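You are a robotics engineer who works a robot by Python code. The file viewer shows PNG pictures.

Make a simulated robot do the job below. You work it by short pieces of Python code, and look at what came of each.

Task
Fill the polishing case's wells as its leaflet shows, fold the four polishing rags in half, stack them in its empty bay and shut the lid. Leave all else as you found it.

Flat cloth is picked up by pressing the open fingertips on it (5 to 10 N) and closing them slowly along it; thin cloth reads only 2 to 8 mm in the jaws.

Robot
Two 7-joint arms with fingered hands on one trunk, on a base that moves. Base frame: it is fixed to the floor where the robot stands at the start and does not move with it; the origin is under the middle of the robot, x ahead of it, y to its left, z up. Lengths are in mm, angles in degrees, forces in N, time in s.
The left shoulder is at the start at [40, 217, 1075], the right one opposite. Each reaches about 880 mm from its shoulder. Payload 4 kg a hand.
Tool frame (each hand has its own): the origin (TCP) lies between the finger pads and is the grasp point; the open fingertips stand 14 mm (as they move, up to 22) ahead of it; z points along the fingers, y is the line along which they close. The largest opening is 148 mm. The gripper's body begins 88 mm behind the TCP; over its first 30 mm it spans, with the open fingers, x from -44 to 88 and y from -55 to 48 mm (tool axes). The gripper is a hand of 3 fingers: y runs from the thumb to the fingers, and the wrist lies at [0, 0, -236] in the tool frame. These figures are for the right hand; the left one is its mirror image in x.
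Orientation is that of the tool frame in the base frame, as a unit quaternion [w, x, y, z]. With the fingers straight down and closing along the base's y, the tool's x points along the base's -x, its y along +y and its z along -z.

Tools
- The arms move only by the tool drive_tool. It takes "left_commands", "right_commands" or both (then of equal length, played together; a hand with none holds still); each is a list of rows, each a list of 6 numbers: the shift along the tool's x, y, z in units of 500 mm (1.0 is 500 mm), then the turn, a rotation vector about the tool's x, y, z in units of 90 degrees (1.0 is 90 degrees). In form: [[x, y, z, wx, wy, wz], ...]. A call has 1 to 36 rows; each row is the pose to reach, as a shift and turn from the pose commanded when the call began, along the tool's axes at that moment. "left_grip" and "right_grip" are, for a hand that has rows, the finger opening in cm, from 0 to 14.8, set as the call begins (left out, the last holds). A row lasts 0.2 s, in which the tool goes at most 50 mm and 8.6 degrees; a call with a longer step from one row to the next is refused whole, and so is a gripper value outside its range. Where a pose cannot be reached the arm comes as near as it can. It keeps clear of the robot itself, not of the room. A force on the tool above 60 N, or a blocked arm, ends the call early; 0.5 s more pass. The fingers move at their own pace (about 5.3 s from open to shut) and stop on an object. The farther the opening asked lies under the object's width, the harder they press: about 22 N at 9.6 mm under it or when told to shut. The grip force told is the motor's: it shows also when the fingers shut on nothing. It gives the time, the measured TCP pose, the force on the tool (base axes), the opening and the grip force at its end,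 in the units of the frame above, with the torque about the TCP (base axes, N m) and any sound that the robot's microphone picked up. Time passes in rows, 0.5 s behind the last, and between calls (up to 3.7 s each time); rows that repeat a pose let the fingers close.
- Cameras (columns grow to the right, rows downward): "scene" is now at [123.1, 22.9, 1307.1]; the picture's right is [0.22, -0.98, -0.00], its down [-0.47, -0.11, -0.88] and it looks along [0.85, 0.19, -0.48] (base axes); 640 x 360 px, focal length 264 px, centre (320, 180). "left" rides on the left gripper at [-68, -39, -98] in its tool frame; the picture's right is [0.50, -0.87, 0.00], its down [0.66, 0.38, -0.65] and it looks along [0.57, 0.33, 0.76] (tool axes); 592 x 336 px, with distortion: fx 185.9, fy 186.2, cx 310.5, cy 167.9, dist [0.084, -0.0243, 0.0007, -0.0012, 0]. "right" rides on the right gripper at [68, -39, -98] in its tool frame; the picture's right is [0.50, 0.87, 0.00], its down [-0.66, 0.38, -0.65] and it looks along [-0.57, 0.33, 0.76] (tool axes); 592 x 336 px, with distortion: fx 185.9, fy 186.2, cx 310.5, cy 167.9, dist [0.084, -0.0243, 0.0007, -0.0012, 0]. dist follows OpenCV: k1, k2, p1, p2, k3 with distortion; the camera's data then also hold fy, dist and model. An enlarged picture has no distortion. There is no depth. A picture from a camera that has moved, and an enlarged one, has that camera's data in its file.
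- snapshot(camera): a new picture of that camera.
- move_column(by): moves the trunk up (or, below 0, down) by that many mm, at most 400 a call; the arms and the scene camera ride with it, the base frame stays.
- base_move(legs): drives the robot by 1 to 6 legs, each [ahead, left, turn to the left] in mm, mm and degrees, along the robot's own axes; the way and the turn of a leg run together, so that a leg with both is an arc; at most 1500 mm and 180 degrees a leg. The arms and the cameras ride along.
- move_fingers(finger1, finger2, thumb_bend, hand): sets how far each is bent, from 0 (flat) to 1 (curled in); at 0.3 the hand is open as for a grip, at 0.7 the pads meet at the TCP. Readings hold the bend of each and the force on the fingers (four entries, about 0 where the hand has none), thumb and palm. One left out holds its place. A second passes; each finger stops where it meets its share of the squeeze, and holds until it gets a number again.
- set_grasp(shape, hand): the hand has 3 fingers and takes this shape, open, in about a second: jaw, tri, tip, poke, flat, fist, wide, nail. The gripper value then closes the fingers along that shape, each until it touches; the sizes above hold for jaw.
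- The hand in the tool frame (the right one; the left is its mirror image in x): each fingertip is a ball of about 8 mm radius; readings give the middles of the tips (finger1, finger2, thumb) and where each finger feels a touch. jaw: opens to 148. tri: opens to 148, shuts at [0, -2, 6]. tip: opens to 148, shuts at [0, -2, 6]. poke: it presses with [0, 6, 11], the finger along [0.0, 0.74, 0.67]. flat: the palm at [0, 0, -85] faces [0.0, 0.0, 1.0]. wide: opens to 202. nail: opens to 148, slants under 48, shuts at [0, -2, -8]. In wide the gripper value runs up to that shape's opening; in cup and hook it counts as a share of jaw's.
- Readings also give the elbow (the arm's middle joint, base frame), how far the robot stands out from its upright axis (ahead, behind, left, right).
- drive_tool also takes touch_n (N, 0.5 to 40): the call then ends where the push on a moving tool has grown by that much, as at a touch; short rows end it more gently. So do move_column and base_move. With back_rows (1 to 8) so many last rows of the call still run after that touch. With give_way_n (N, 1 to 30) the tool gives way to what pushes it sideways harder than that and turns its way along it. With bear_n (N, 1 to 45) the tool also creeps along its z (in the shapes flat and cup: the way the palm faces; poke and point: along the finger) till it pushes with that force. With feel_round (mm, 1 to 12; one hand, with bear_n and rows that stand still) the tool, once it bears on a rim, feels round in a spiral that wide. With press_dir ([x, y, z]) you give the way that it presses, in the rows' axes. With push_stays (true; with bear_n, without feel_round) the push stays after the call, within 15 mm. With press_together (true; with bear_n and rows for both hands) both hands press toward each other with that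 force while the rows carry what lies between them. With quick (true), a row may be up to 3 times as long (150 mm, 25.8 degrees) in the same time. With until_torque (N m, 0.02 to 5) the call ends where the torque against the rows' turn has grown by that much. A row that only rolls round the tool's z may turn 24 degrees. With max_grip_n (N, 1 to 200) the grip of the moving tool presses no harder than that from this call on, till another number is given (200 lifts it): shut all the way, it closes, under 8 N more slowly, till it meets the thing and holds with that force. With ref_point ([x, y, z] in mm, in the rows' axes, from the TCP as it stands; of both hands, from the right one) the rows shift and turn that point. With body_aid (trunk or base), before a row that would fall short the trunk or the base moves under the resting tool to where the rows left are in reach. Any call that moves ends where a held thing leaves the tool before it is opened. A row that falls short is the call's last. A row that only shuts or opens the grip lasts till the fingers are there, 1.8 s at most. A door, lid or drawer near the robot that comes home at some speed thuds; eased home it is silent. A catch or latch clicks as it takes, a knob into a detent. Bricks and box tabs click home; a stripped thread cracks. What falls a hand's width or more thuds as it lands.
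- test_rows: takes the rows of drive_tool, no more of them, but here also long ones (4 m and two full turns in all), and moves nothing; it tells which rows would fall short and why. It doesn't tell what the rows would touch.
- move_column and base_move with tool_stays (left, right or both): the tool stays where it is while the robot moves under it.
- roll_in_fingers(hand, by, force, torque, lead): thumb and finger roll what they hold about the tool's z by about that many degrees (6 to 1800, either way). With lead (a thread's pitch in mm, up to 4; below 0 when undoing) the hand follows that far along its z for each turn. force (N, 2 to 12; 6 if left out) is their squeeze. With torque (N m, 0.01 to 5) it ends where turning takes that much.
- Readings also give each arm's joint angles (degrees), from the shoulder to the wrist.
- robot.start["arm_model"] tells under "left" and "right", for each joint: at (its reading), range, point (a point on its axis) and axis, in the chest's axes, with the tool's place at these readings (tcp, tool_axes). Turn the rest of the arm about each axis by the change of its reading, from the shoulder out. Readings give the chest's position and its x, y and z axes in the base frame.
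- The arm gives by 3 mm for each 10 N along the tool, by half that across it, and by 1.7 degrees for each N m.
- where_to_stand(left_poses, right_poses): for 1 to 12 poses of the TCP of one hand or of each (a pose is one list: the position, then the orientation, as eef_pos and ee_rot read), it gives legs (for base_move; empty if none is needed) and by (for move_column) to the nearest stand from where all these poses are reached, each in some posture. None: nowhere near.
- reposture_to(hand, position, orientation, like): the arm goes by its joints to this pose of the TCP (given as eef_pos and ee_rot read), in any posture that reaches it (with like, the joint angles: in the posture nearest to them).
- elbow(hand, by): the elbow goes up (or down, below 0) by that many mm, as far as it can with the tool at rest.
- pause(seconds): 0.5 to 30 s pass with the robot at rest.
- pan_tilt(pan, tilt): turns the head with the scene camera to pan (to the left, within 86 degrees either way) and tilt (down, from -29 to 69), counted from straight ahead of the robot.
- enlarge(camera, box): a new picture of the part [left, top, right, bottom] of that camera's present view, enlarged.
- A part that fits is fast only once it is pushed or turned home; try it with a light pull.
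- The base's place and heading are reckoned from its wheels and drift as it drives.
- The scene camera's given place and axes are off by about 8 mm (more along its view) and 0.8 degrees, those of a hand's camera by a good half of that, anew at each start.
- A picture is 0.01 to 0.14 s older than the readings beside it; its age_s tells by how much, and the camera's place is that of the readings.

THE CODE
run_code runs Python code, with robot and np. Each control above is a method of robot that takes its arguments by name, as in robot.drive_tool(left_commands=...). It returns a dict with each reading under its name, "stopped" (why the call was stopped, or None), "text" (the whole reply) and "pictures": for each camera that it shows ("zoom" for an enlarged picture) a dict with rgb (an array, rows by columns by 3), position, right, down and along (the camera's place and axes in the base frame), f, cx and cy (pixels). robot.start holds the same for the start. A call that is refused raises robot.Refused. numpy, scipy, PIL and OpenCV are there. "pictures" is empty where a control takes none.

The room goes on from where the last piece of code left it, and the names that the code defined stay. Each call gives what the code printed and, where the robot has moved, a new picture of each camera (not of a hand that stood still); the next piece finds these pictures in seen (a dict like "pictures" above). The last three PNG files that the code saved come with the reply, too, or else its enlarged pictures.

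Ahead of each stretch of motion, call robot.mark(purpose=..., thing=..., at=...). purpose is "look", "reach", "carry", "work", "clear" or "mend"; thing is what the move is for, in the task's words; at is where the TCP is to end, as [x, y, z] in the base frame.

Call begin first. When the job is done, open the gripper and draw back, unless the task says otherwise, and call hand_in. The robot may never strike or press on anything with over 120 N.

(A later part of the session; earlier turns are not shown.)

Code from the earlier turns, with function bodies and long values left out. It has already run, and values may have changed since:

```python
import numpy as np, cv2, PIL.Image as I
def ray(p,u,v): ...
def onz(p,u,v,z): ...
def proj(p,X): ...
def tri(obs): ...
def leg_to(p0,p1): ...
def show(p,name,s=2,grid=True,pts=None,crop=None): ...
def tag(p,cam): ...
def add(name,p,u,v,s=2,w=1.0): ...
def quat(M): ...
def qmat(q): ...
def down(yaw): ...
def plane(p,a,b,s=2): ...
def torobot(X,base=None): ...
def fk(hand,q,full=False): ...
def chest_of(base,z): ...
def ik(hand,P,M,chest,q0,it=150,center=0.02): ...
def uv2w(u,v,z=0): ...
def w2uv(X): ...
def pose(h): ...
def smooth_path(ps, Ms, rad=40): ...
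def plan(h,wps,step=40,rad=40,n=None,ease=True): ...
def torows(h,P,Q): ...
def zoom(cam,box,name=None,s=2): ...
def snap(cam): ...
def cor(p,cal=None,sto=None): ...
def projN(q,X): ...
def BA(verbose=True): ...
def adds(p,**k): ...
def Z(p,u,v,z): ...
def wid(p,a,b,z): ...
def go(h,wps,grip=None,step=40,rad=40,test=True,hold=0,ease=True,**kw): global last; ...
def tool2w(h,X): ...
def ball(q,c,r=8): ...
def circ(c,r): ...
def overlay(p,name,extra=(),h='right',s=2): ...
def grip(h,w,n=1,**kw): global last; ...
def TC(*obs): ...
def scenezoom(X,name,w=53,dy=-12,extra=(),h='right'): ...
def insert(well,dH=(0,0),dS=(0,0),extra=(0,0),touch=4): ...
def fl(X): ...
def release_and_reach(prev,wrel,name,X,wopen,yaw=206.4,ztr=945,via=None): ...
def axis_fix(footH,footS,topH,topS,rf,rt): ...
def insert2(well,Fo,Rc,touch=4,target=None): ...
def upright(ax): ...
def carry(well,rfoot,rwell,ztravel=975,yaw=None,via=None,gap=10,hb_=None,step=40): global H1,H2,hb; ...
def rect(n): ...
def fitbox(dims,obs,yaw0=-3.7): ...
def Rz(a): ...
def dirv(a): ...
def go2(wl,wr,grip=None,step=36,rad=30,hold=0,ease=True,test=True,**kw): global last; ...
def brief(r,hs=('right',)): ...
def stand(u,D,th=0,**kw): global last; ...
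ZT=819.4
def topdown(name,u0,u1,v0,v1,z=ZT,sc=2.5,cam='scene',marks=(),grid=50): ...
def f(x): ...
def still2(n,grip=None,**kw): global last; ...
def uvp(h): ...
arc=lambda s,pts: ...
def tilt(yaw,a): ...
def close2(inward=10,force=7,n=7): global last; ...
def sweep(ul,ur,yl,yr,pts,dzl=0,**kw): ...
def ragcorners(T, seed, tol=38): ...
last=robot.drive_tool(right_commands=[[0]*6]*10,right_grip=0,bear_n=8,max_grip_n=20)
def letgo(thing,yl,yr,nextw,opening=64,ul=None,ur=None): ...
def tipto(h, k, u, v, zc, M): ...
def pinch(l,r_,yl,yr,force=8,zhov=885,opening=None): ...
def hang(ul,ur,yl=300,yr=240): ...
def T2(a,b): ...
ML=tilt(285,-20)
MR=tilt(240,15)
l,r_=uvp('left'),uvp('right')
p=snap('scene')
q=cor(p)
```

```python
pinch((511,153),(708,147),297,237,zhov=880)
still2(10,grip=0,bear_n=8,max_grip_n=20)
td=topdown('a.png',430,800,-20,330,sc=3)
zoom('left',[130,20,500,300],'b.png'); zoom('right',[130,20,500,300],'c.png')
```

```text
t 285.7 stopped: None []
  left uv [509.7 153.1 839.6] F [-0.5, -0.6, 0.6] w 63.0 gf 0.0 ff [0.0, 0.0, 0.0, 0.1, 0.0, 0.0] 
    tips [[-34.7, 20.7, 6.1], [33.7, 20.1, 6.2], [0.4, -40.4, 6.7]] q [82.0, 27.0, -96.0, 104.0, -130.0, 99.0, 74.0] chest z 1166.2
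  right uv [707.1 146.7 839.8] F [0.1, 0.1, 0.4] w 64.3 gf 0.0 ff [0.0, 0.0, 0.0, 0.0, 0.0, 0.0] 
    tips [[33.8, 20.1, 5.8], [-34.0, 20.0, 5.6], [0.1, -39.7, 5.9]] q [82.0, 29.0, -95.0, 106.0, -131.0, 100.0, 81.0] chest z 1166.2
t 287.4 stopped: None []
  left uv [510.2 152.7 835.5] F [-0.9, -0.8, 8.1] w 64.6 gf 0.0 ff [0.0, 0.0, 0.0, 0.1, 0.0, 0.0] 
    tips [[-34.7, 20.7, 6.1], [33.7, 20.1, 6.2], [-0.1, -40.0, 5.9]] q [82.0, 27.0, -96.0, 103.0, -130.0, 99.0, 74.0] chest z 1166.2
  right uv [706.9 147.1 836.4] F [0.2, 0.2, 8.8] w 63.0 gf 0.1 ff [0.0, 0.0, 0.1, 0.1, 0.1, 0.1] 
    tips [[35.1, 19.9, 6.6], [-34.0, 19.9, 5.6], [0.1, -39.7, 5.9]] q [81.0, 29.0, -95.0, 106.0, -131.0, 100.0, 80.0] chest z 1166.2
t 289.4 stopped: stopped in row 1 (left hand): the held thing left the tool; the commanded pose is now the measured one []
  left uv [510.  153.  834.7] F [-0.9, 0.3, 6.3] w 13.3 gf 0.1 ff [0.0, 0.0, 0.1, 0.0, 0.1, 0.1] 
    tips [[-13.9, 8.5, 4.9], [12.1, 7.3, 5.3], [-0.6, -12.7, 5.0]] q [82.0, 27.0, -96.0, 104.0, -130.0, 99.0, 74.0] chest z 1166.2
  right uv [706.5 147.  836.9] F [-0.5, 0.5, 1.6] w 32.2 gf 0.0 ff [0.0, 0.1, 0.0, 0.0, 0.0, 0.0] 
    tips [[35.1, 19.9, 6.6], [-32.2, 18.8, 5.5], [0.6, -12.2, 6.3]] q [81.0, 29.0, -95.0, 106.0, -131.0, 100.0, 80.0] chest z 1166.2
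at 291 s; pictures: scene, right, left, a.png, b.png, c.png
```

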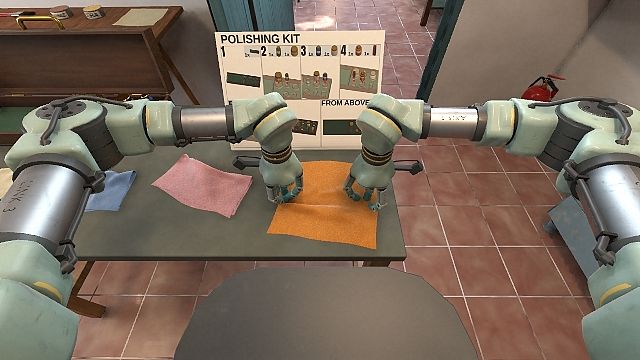

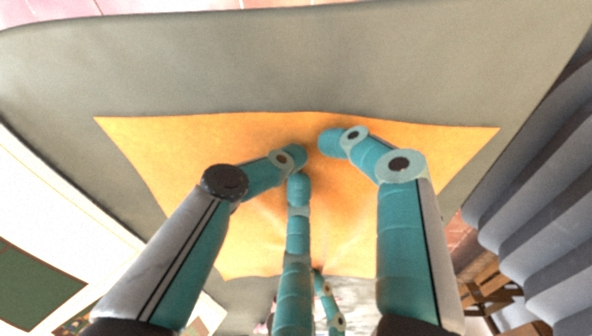

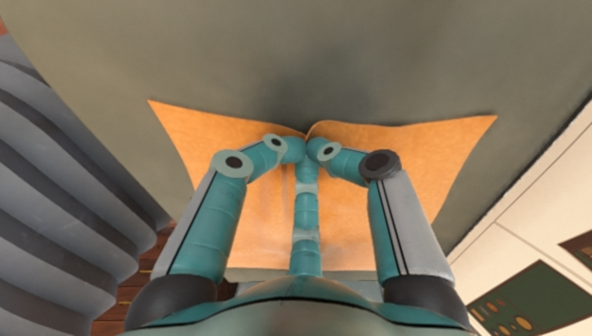

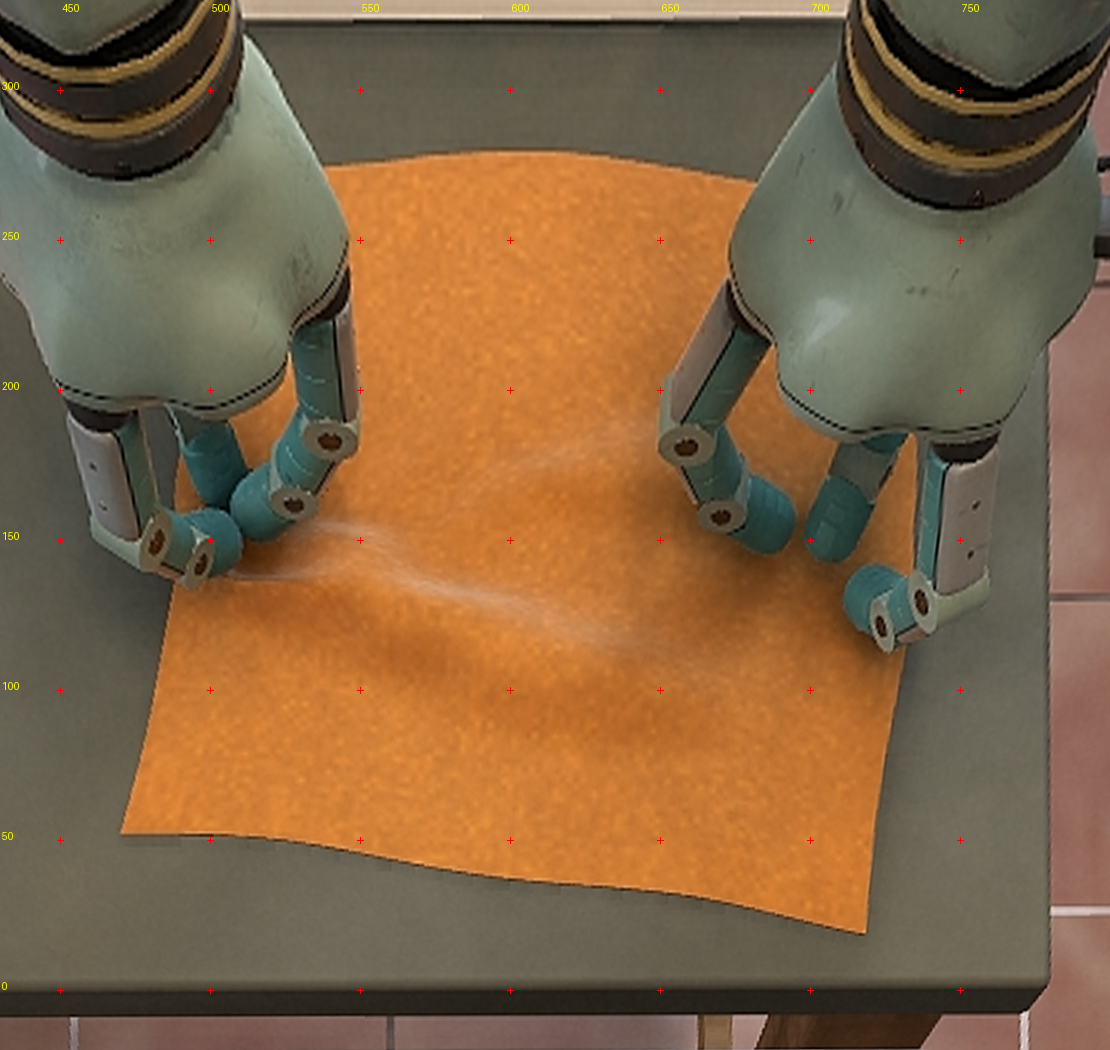

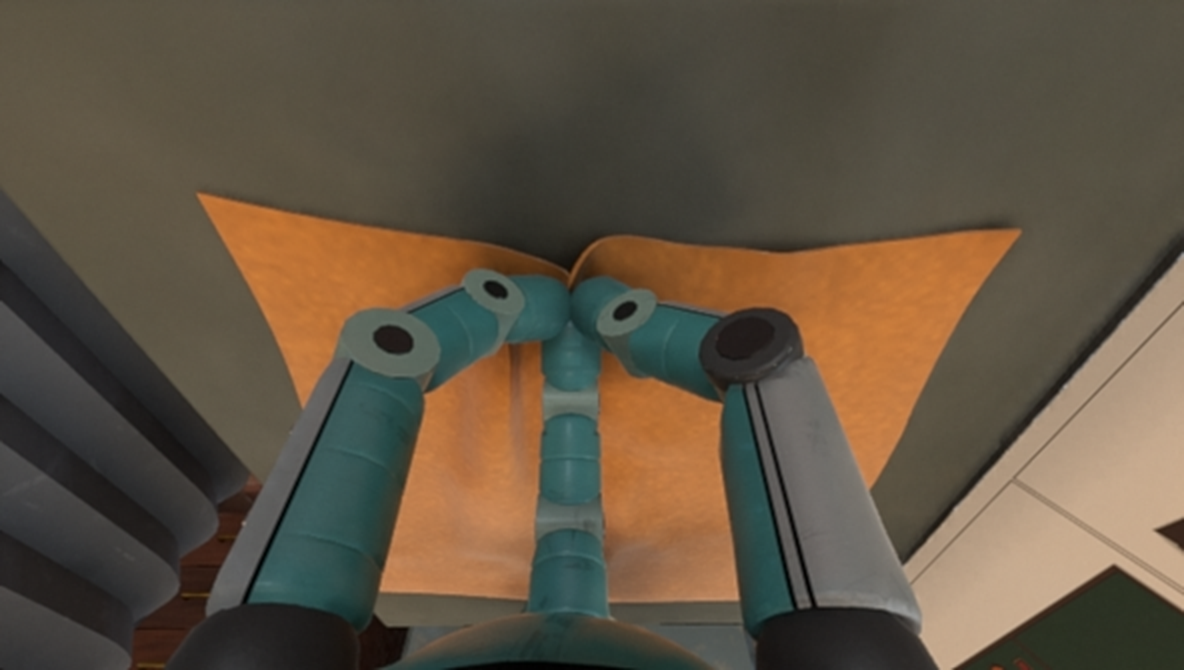

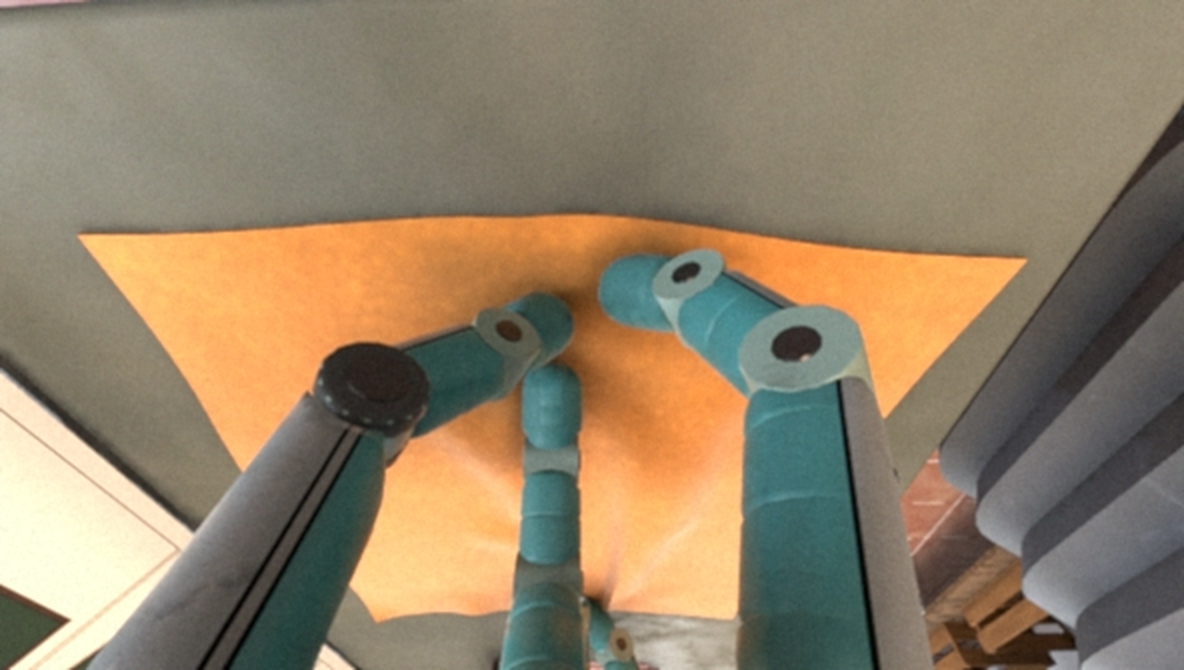

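```python
robot.mark(purpose="mend", thing="orange polishing rag", at=fl(uv2w(706,147,836)))
rows=[[0,0,-0.012,0,0,0],[0,0,-0.016,0,0,0],[0,0,-0.016,0,0,0]]
last=robot.drive_tool(left_commands=[[0]*6]*3,right_commands=rows,left_grip=0,right_grip=6.2,max_grip_n=20); brief(last,('left','right'))
pr=zoom('right',[130,20,500,300],'c.png'); pl=zoom('left',[130,20,500,300],'b.png')
```

```text
t 291.8 stopped: None []
  left uv [508.9 152.2 835.2] F [-2.1, -2.1, 7.3] w 1.3 gf 20.4 ff [0.0, 0.0, 0.0, 0.0, 0.0, 0.0] 
    tips [[-6.3, 4.6, 4.7], [3.4, 2.0, 4.4], [-0.4, -7.5, 4.4]] q [82.0, 27.0, -96.0, 104.0, -130.0, 99.0, 74.0] chest z 1166.2
  right uv [705.9 146.3 844.6] F [-0.7, 0.5, -0.4] w 61.1 gf 0.0 ff [0.1, 0.0, 0.0, 0.1, 0.0, 0.0] 
    tips [[34.6, 19.3, 5.6], [-34.2, 20.8, 6.4], [0.3, -37.4, 5.7]] q [82.0, 29.0, -95.0, 106.0, -130.0, 100.0, 80.0] chest z 1166.2
at 292 s; pictures: scene, right, c.png, b.png
```

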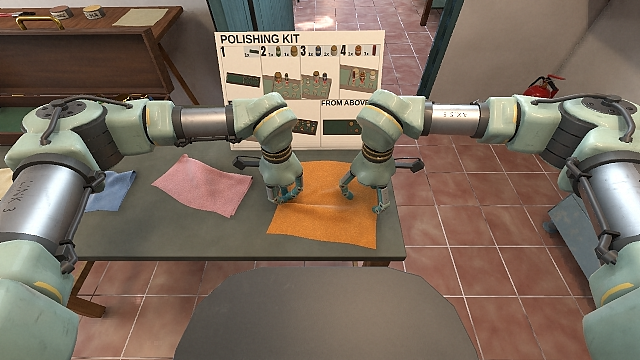

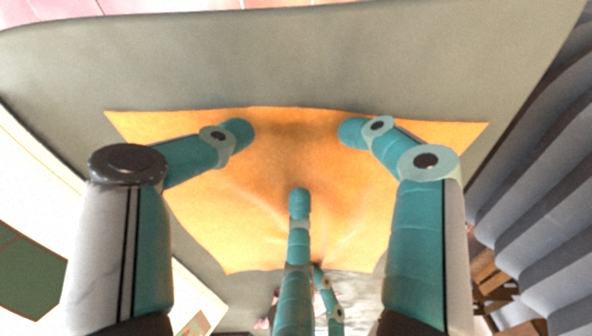

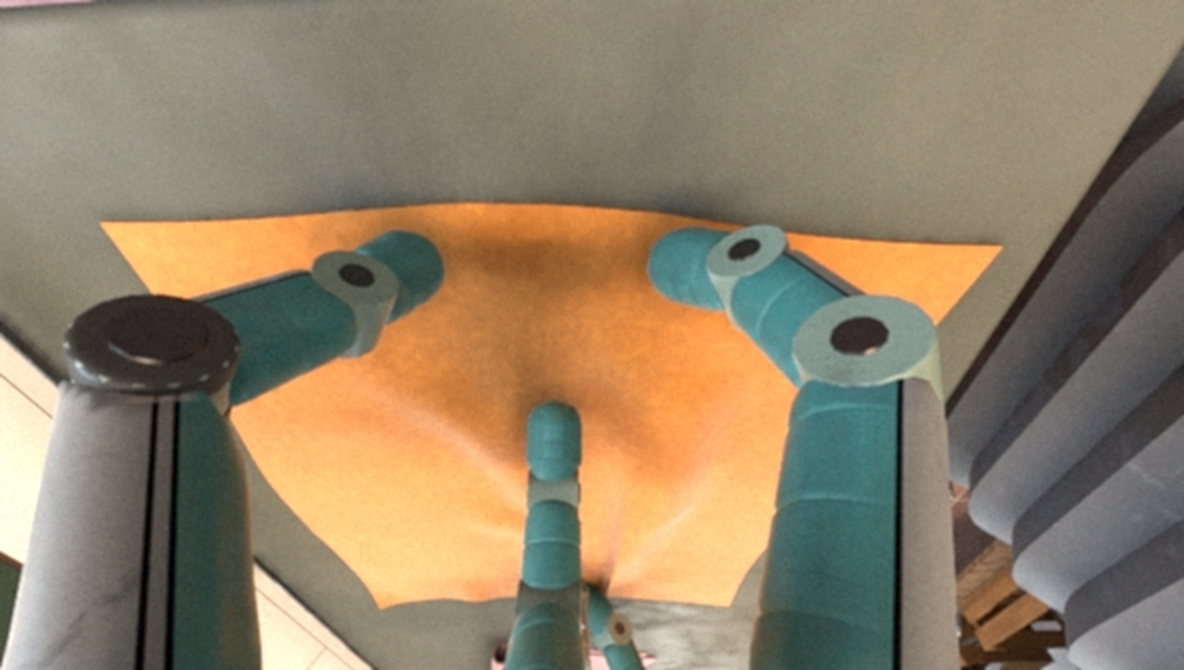

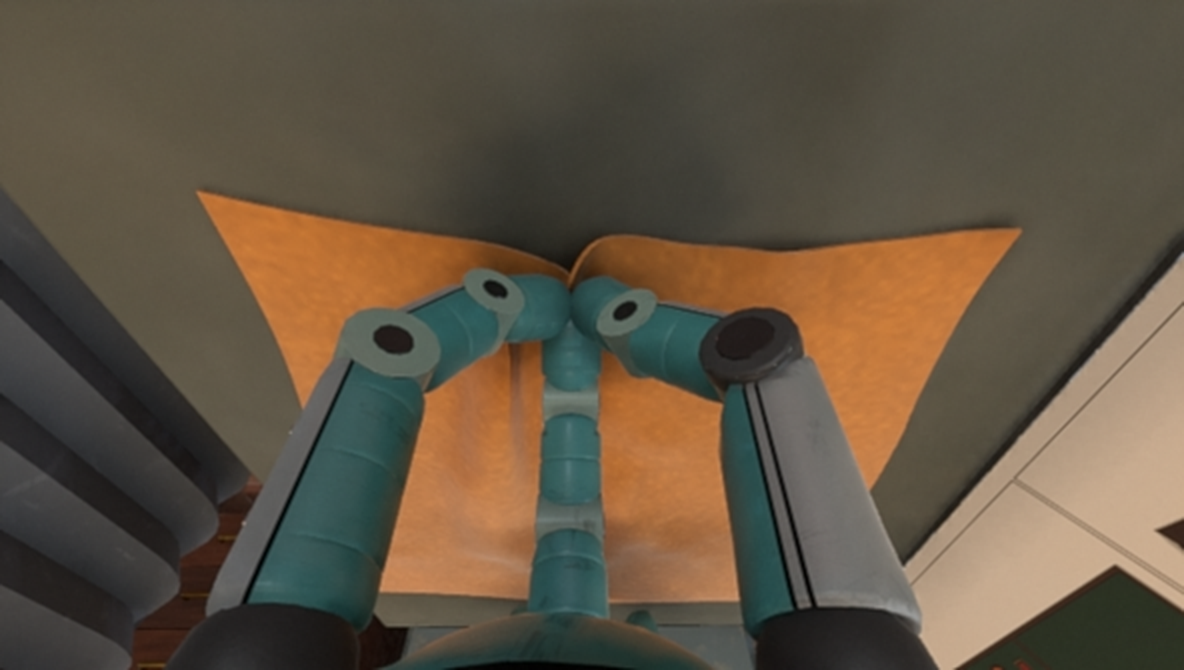

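```python
a,b=w2uv(Z(pr,101,222,ZT)),w2uv(Z(pr,1002,246,ZT)); print(a,b,(a+b)/2, w2uv(Z(pr,545,204,ZT)))
go('right',[uv2w(707,146,838)],step=6,ease=False)
grip2=lambda h,n,g=None,**kw: robot.drive_tool(**{h+'_commands':[[0]*6]*n},**({h+'_grip':g/10} if g is not None else {}),**kw)
last=grip2('right',4,bear_n=7); brief(last,('right',))
last=grip2('right',10,0,bear_n=7,max_grip_n=20); brief(last,('left','right'))
pr=zoom('right',[130,20,500,300],'c.png')
```

```text
[734.8 266.3 819.4] [714.7  19.7 819.4] [724.7 143.  819.4] [733.4 145.8 819.4]
t 292.5 stopped: None []
  right uv [707.2 146.7 838.9] F [-0.1, 0.6, 0.5] w 61.4 gf 0.1 ff [0.0, 0.0, 0.0, 0.1, 0.1, 0.0] 
    tips [[34.6, 19.3, 5.6], [-34.2, 20.8, 6.4], [0.6, -38.8, 6.3]] q [82.0, 29.0, -95.0, 106.0, -131.0, 100.0, 80.0] chest z 1166.2
t 293.5 stopped: None []
  right uv [707.1 146.6 836. ] F [0.7, -0.5, 8.9] w 62.6 gf 0.0 ff [0.1, 0.0, 0.0, 0.0, 0.0, 0.1] 
    tips [[34.6, 19.3, 5.6], [-34.2, 20.8, 6.4], [0.6, -38.8, 6.3]] q [81.0, 29.0, -95.0, 106.0, -131.0, 100.0, 80.0] chest z 1166.3
t 296.9 stopped: None []
  left uv [509.6 152.5 835.5] F [-0.7, -1.6, 6.6] w 1.3 gf 20.2 ff [0.0, 0.1, 0.0, 0.0, 0.0, 0.0] 
    tips [[-6.3, 4.6, 4.7], [3.4, 2.0, 4.4], [0.2, -7.1, 5.5]] q [82.0, 27.0, -96.0, 103.0, -130.0, 99.0, 74.0] chest z 1166.2
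  right uv [708.1 147.2 832.8] F [0.6, -0.1, 5.9] w 17.0 gf 19.8 ff [0.0, 0.0, 0.0, 0.0, 0.0, 0.0] 
    tips [[8.4, 5.5, 2.4], [-6.8, 4.0, 0.9], [0.3, -8.1, 1.4]] q [81.0, 29.0, -95.0, 106.0, -131.0, 99.0, 80.0] chest z 1166.2
at 297 s; pictures: scene, right, c.png
```

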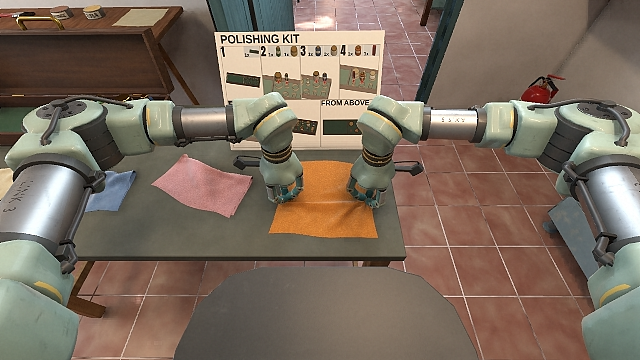

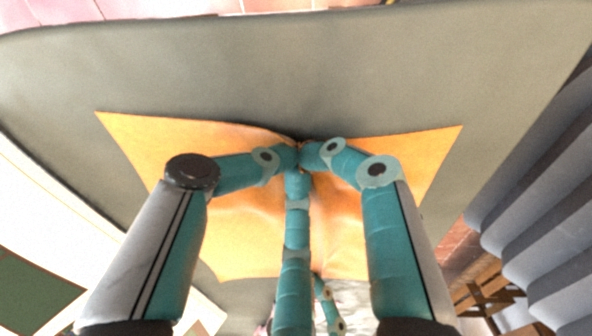

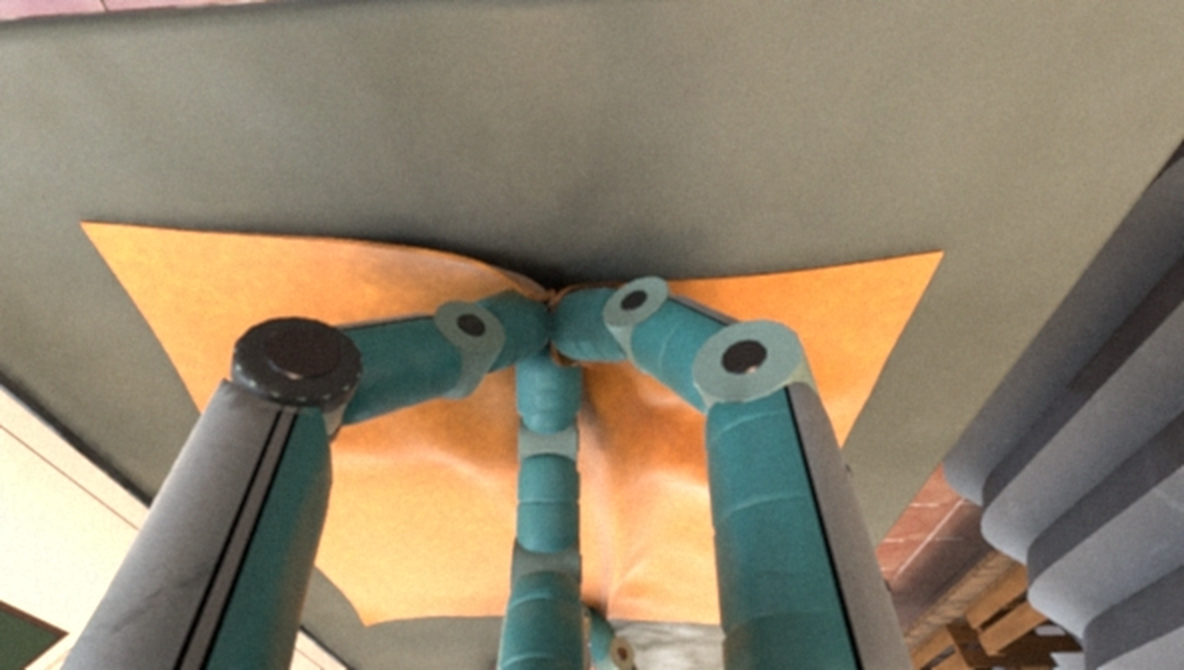

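```python
a,b=w2uv(Z(pr,80,222,ZT)),w2uv(Z(pr,943,252,ZT)); print(a,b)
print(w2uv(Z(pl,197,190,ZT)),w2uv(Z(pl,1021,229,ZT)))
robot.mark(purpose="work", thing="orange polishing rag", at=fl(uv2w(704,232,850)))
hang(512,705)
```

```text
[741.9 259.3 819.4] [722.7  46.1 819.4]
[470.1  56.4 819.4] [490.6 274.4 819.4]
t 299.6 stopped: None []
  left uv [512.   58.8 977.6] F [0.0, 0.3, 1.3] w 1.9 gf 2.6 ff [0.0, 0.0, 0.0, 0.1, 0.0, 0.0] 
    tips [[-6.4, 1.7, 5.3], [4.2, 4.8, 5.7], [-0.3, -7.1, 3.6]] q [94.0, 29.0, -86.0, 119.0, -114.0, 115.0, 83.0] chest z 1166.2
  right uv [705.2  58.2 977.1] F [-0.5, 1.1, -0.1] w 16.2 gf 20.1 ff [0.0, 0.0, 0.0, 0.0, 0.0, 0.0] 
    tips [[8.4, 5.5, 2.4], [-6.8, 4.0, 0.9], [0.3, -8.1, 1.4]] q [94.0, 31.0, -86.0, 120.0, -114.0, 114.0, 82.0] chest z 1166.2
at 300 s; pictures: scene, right, left, a.png, b.png, c.png
```

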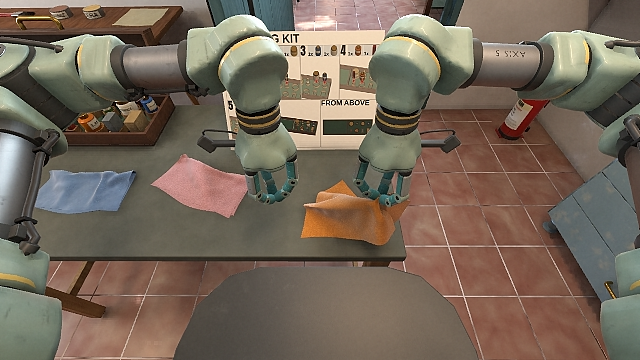

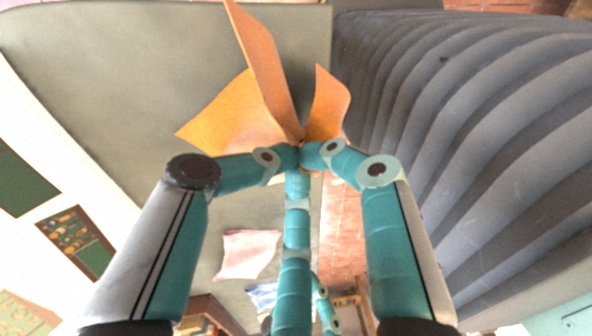

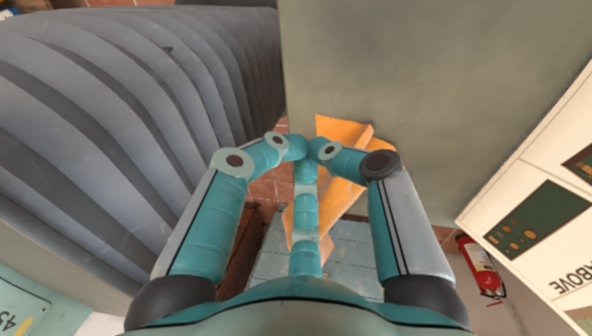

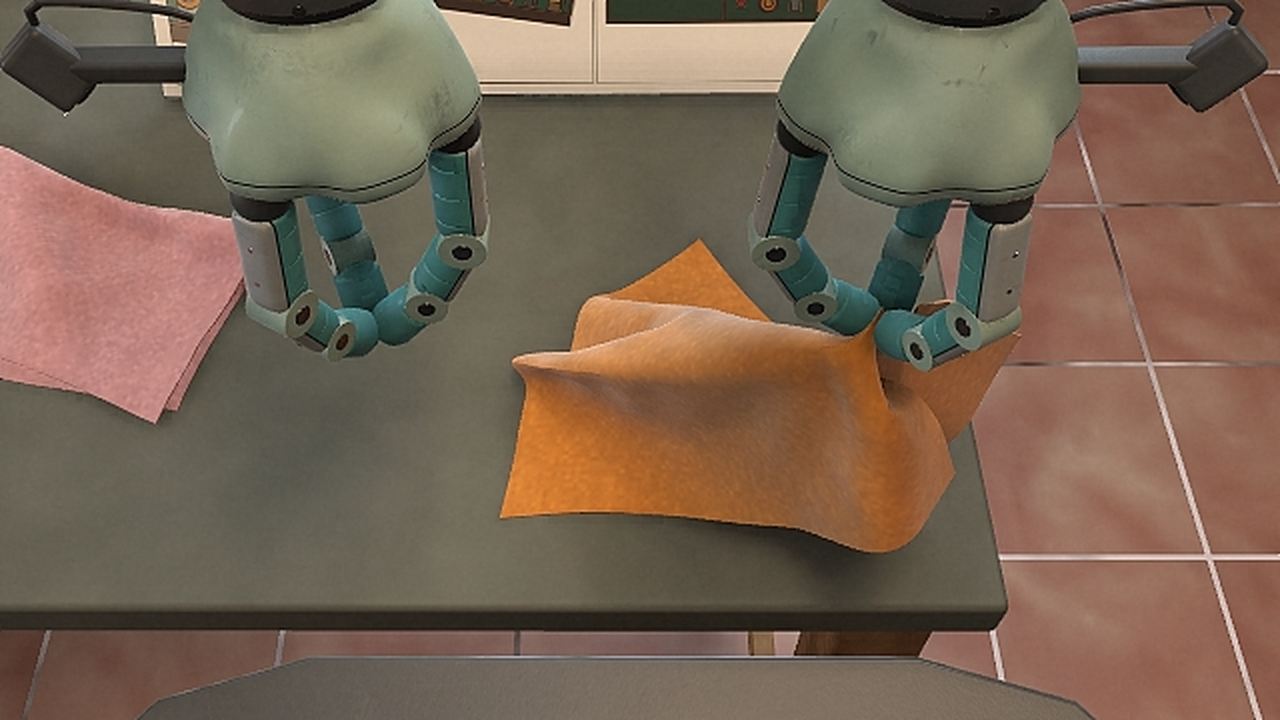

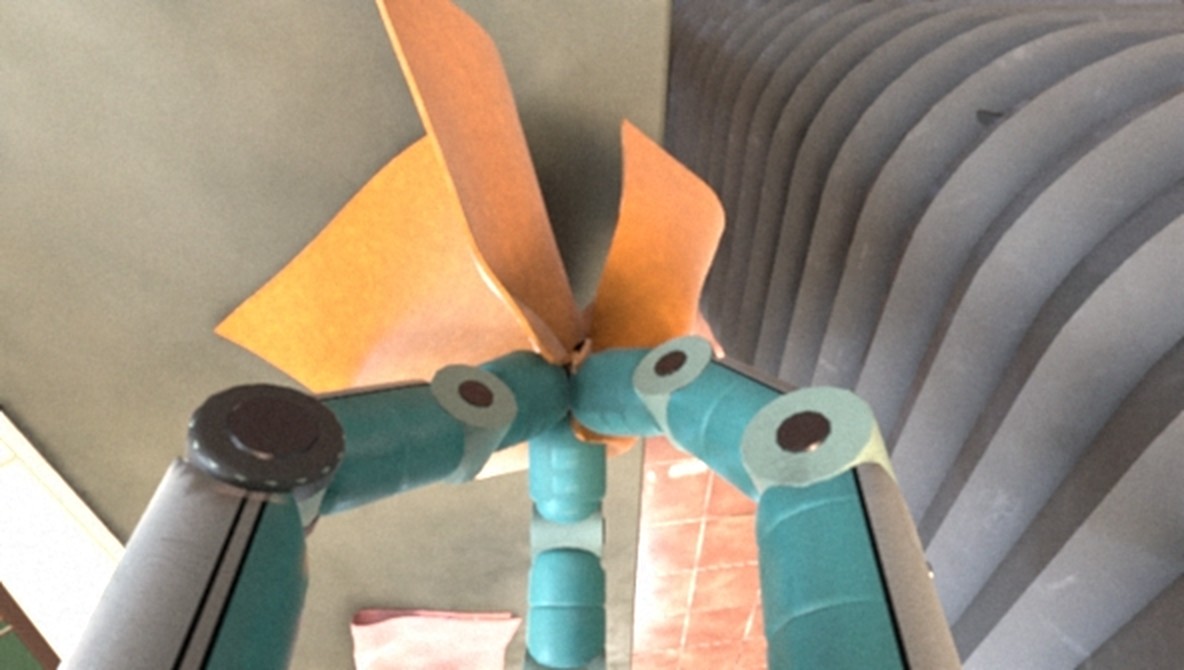

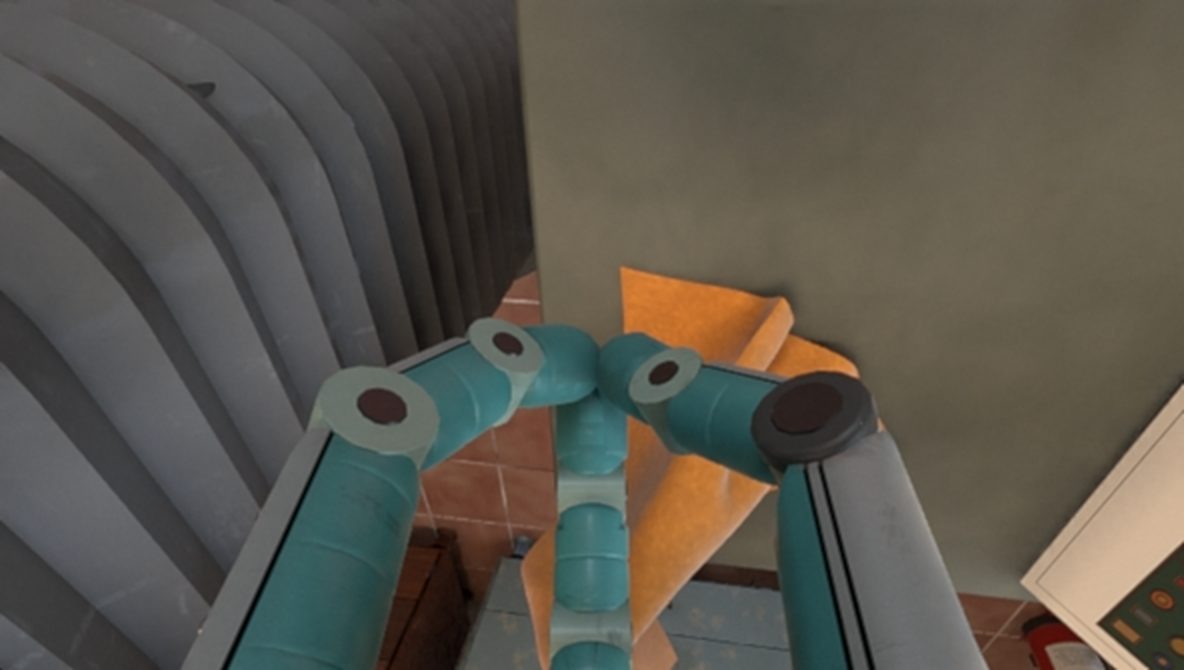

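```python
ps=zoom('scene',[290,170,420,250],'a.png'); pl=zoom('left',[285,100,415,200],'b.png'); pr=zoom('right',[150,0,400,190],'c.png')
print(last['robot x, y, heading'], last['right_fingertips'])
```

```text
[1736.7, -797.4, 86.6] [[8.4, 5.5, 2.4], [-6.8, 4.0, 0.9], [0.3, -8.1, 1.4]]
at 300 s; pictures: a.png, b.png, c.png
```

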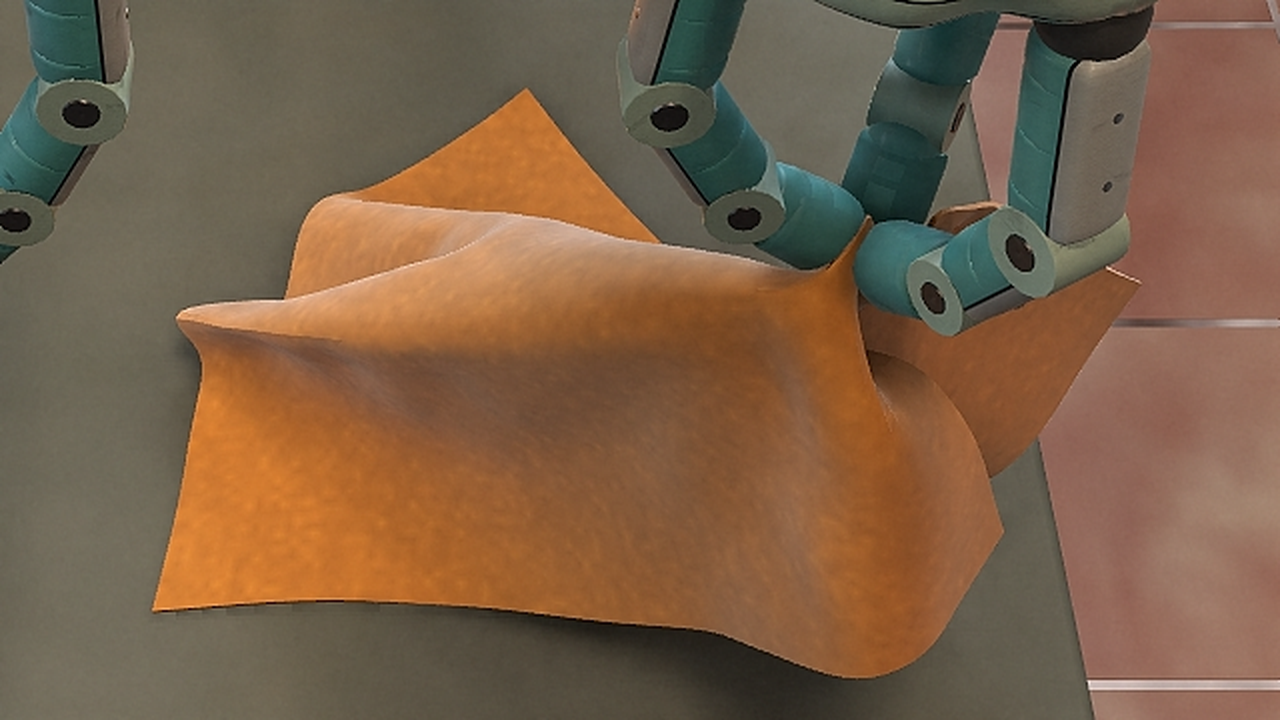

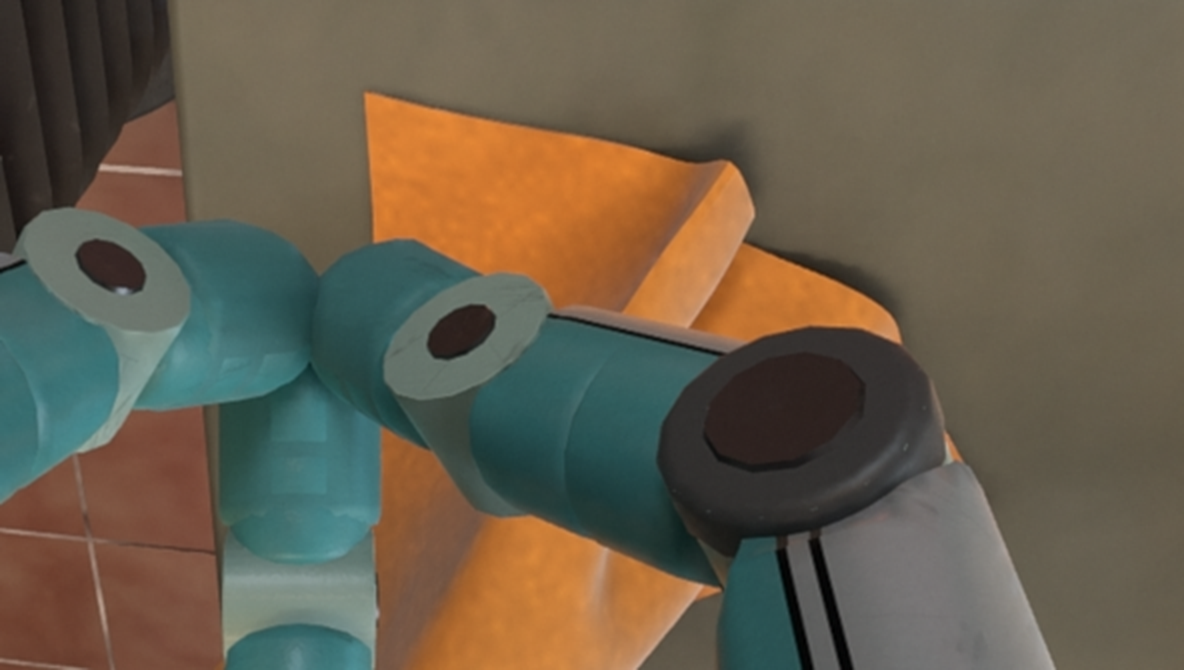

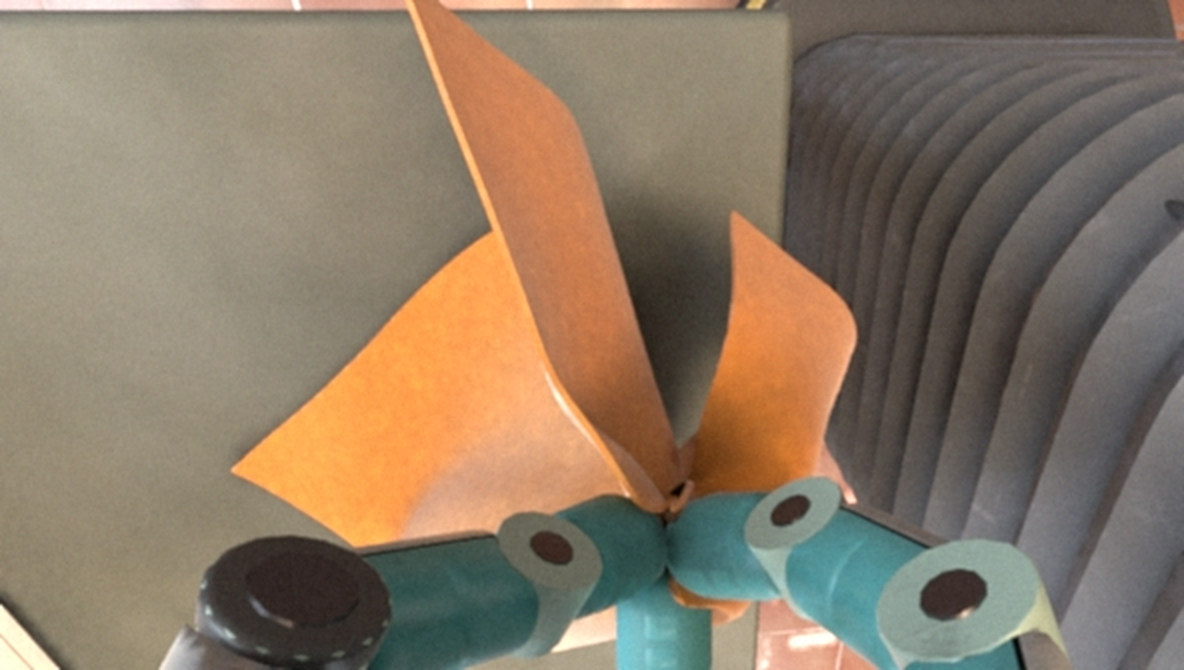

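```python
print('FL',T2((ps,153,611),(pl,365,93)))
print('BL',T2((ps,527,89),(pr,231,470)))
print('FR',T2((ps,1003,531),(pr,734,211)))
es=np.array([(153,611),(175,510),(195,410),(202,370),(195,345),(178,320),(185,308)],float)
def match(es,bs,pa,pb):
    tt=np.linspace(0,len(es)-1,100); ES=np.c_[np.interp(tt,range(len(es)),es[:,0]),np.interp(tt,range(len(es)),es[:,1])]
    for b in bs:
        best=[]
        for a in ES:
            X,e=TC((pa,*a),(pb,*b)); best.append((e[0],np.round(w2uv(X),1).tolist(),np.round(a).tolist()))
        print(b,min(best))
match(es,[(600,138),(690,161),(725,160),(745,180),(755,212)],ps,pl)
match(np.array([(285,298),(295,250),(305,215),(322,197),(360,192),(440,150),(527,89)],float),[(745,243),(820,275),(870,297),(897,322),(947,435),(960,462)],ps,pl)
```

```text
FL (array([549.5,  45.1, 821.9]), ([0.7, 0.7],))
BL (array([649.6, 208.7, 824.6]), ([0.7, 0.7],))
FR (array([744.7,  32.3, 890.8]), ([0.3, 0.3],))
(600, 138) (0.2, [556.6, 96.6, 822.4], [191.0, 428.0])
(690, 161) (0.0, [557.6, 115.5, 828.5], [198.0, 354.0])
(725, 160) (0.1, [552.7, 121.0, 836.9], [178.0, 320.0])
(745, 180) (1.0, [555.0, 124.5, 838.8], [185.0, 308.0])
(755, 212) (4.1, [556.8, 124.1, 844.4], [185.0, 308.0])
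(745, 243) (2.0, [579.6, 133.2, 825.3], [285.0, 298.0])
(820, 275) (0.1, [583.0, 148.5, 828.3], [295.0, 251.0])
(870, 297) (0.0, [586.1, 159.5, 830.7], [306.0, 214.0])
(897, 322) (0.1, [593.9, 168.0, 827.6], [335.0, 195.0])
(947, 435) (0.1, [627.9, 190.1, 823.4], [453.0, 141.0])
(960, 462) (0.2, [635.5, 195.7, 824.3], [480.0, 122.0])
at 300 s; pictures: none, as the robot has not moved
```

```python
robot.mark(purpose="mend", thing="orange polishing rag", at=fl(uv2w(598,128,836)))
wl=[(uv2w(545,100,950),tilt(290,-3)),(uv2w(590,128,900),tilt(277,0))]
wr=[(uv2w(760,95,932),tilt(240,-3)),(uv2w(792,125,872),tilt(240,0))]
n=max(len(plan('left',wl,26,30)[0]),len(plan('right',wr,26,30)[0]))
a={h+'_commands':torows(h,*plan(h,w,26,30,n=n)) for h,w in (('left',wl),('right',wr))}
print(robot.test_rows(**a)['text'])
last=robot.drive_tool(**a,left_grip=6.0); brief(last,('left','right'))
td=topdown('a.png',500,850,-20,280,sc=3.2); pl=zoom('left',[170,40,470,240],'b.png'); ps=zoom('scene',[290,170,420,250],'c.png')
```

```text
every row is in reach
left fingertips at the last pose, as now bent (base frame): [[1742.0, -361.0, 894.0], [1754.0, -361.0, 893.0], [1750.0, -349.0, 894.0]]
right fingertips at the last pose, as now bent (base frame): [[1954.0, -381.0, 870.0], [1942.0, -372.0, 871.0], [1955.0, -366.0, 870.0]]
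t 303.2 stopped: None []
  left uv [589.8 127.5 899.1] F [-0.4, -0.1, 0.0] w 59.0 gf 0.1 ff [0.0, 0.0, 0.0, 0.0, 0.0, 0.0] 
    tips [[-33.3, 19.2, 5.9], [32.4, 19.5, 6.2], [0.1, -38.6, 6.1]] q [90.0, 16.0, -95.0, 104.0, -124.0, 103.0, 63.0] chest z 1166.2
  right uv [791.1 124.  872.4] F [0.5, 0.7, 0.1] w 16.2 gf 19.8 ff [0.1, 0.0, 0.0, 0.1, 0.0, 0.0] 
    tips [[8.4, 5.5, 2.4], [-6.8, 4.0, 0.9], [0.3, -8.1, 1.4]] q [85.0, 43.0, -95.0, 116.0, -128.0, 102.0, 72.0] chest z 1166.2
at 303 s; pictures: scene, right, left, a.png, b.png, c.png
```

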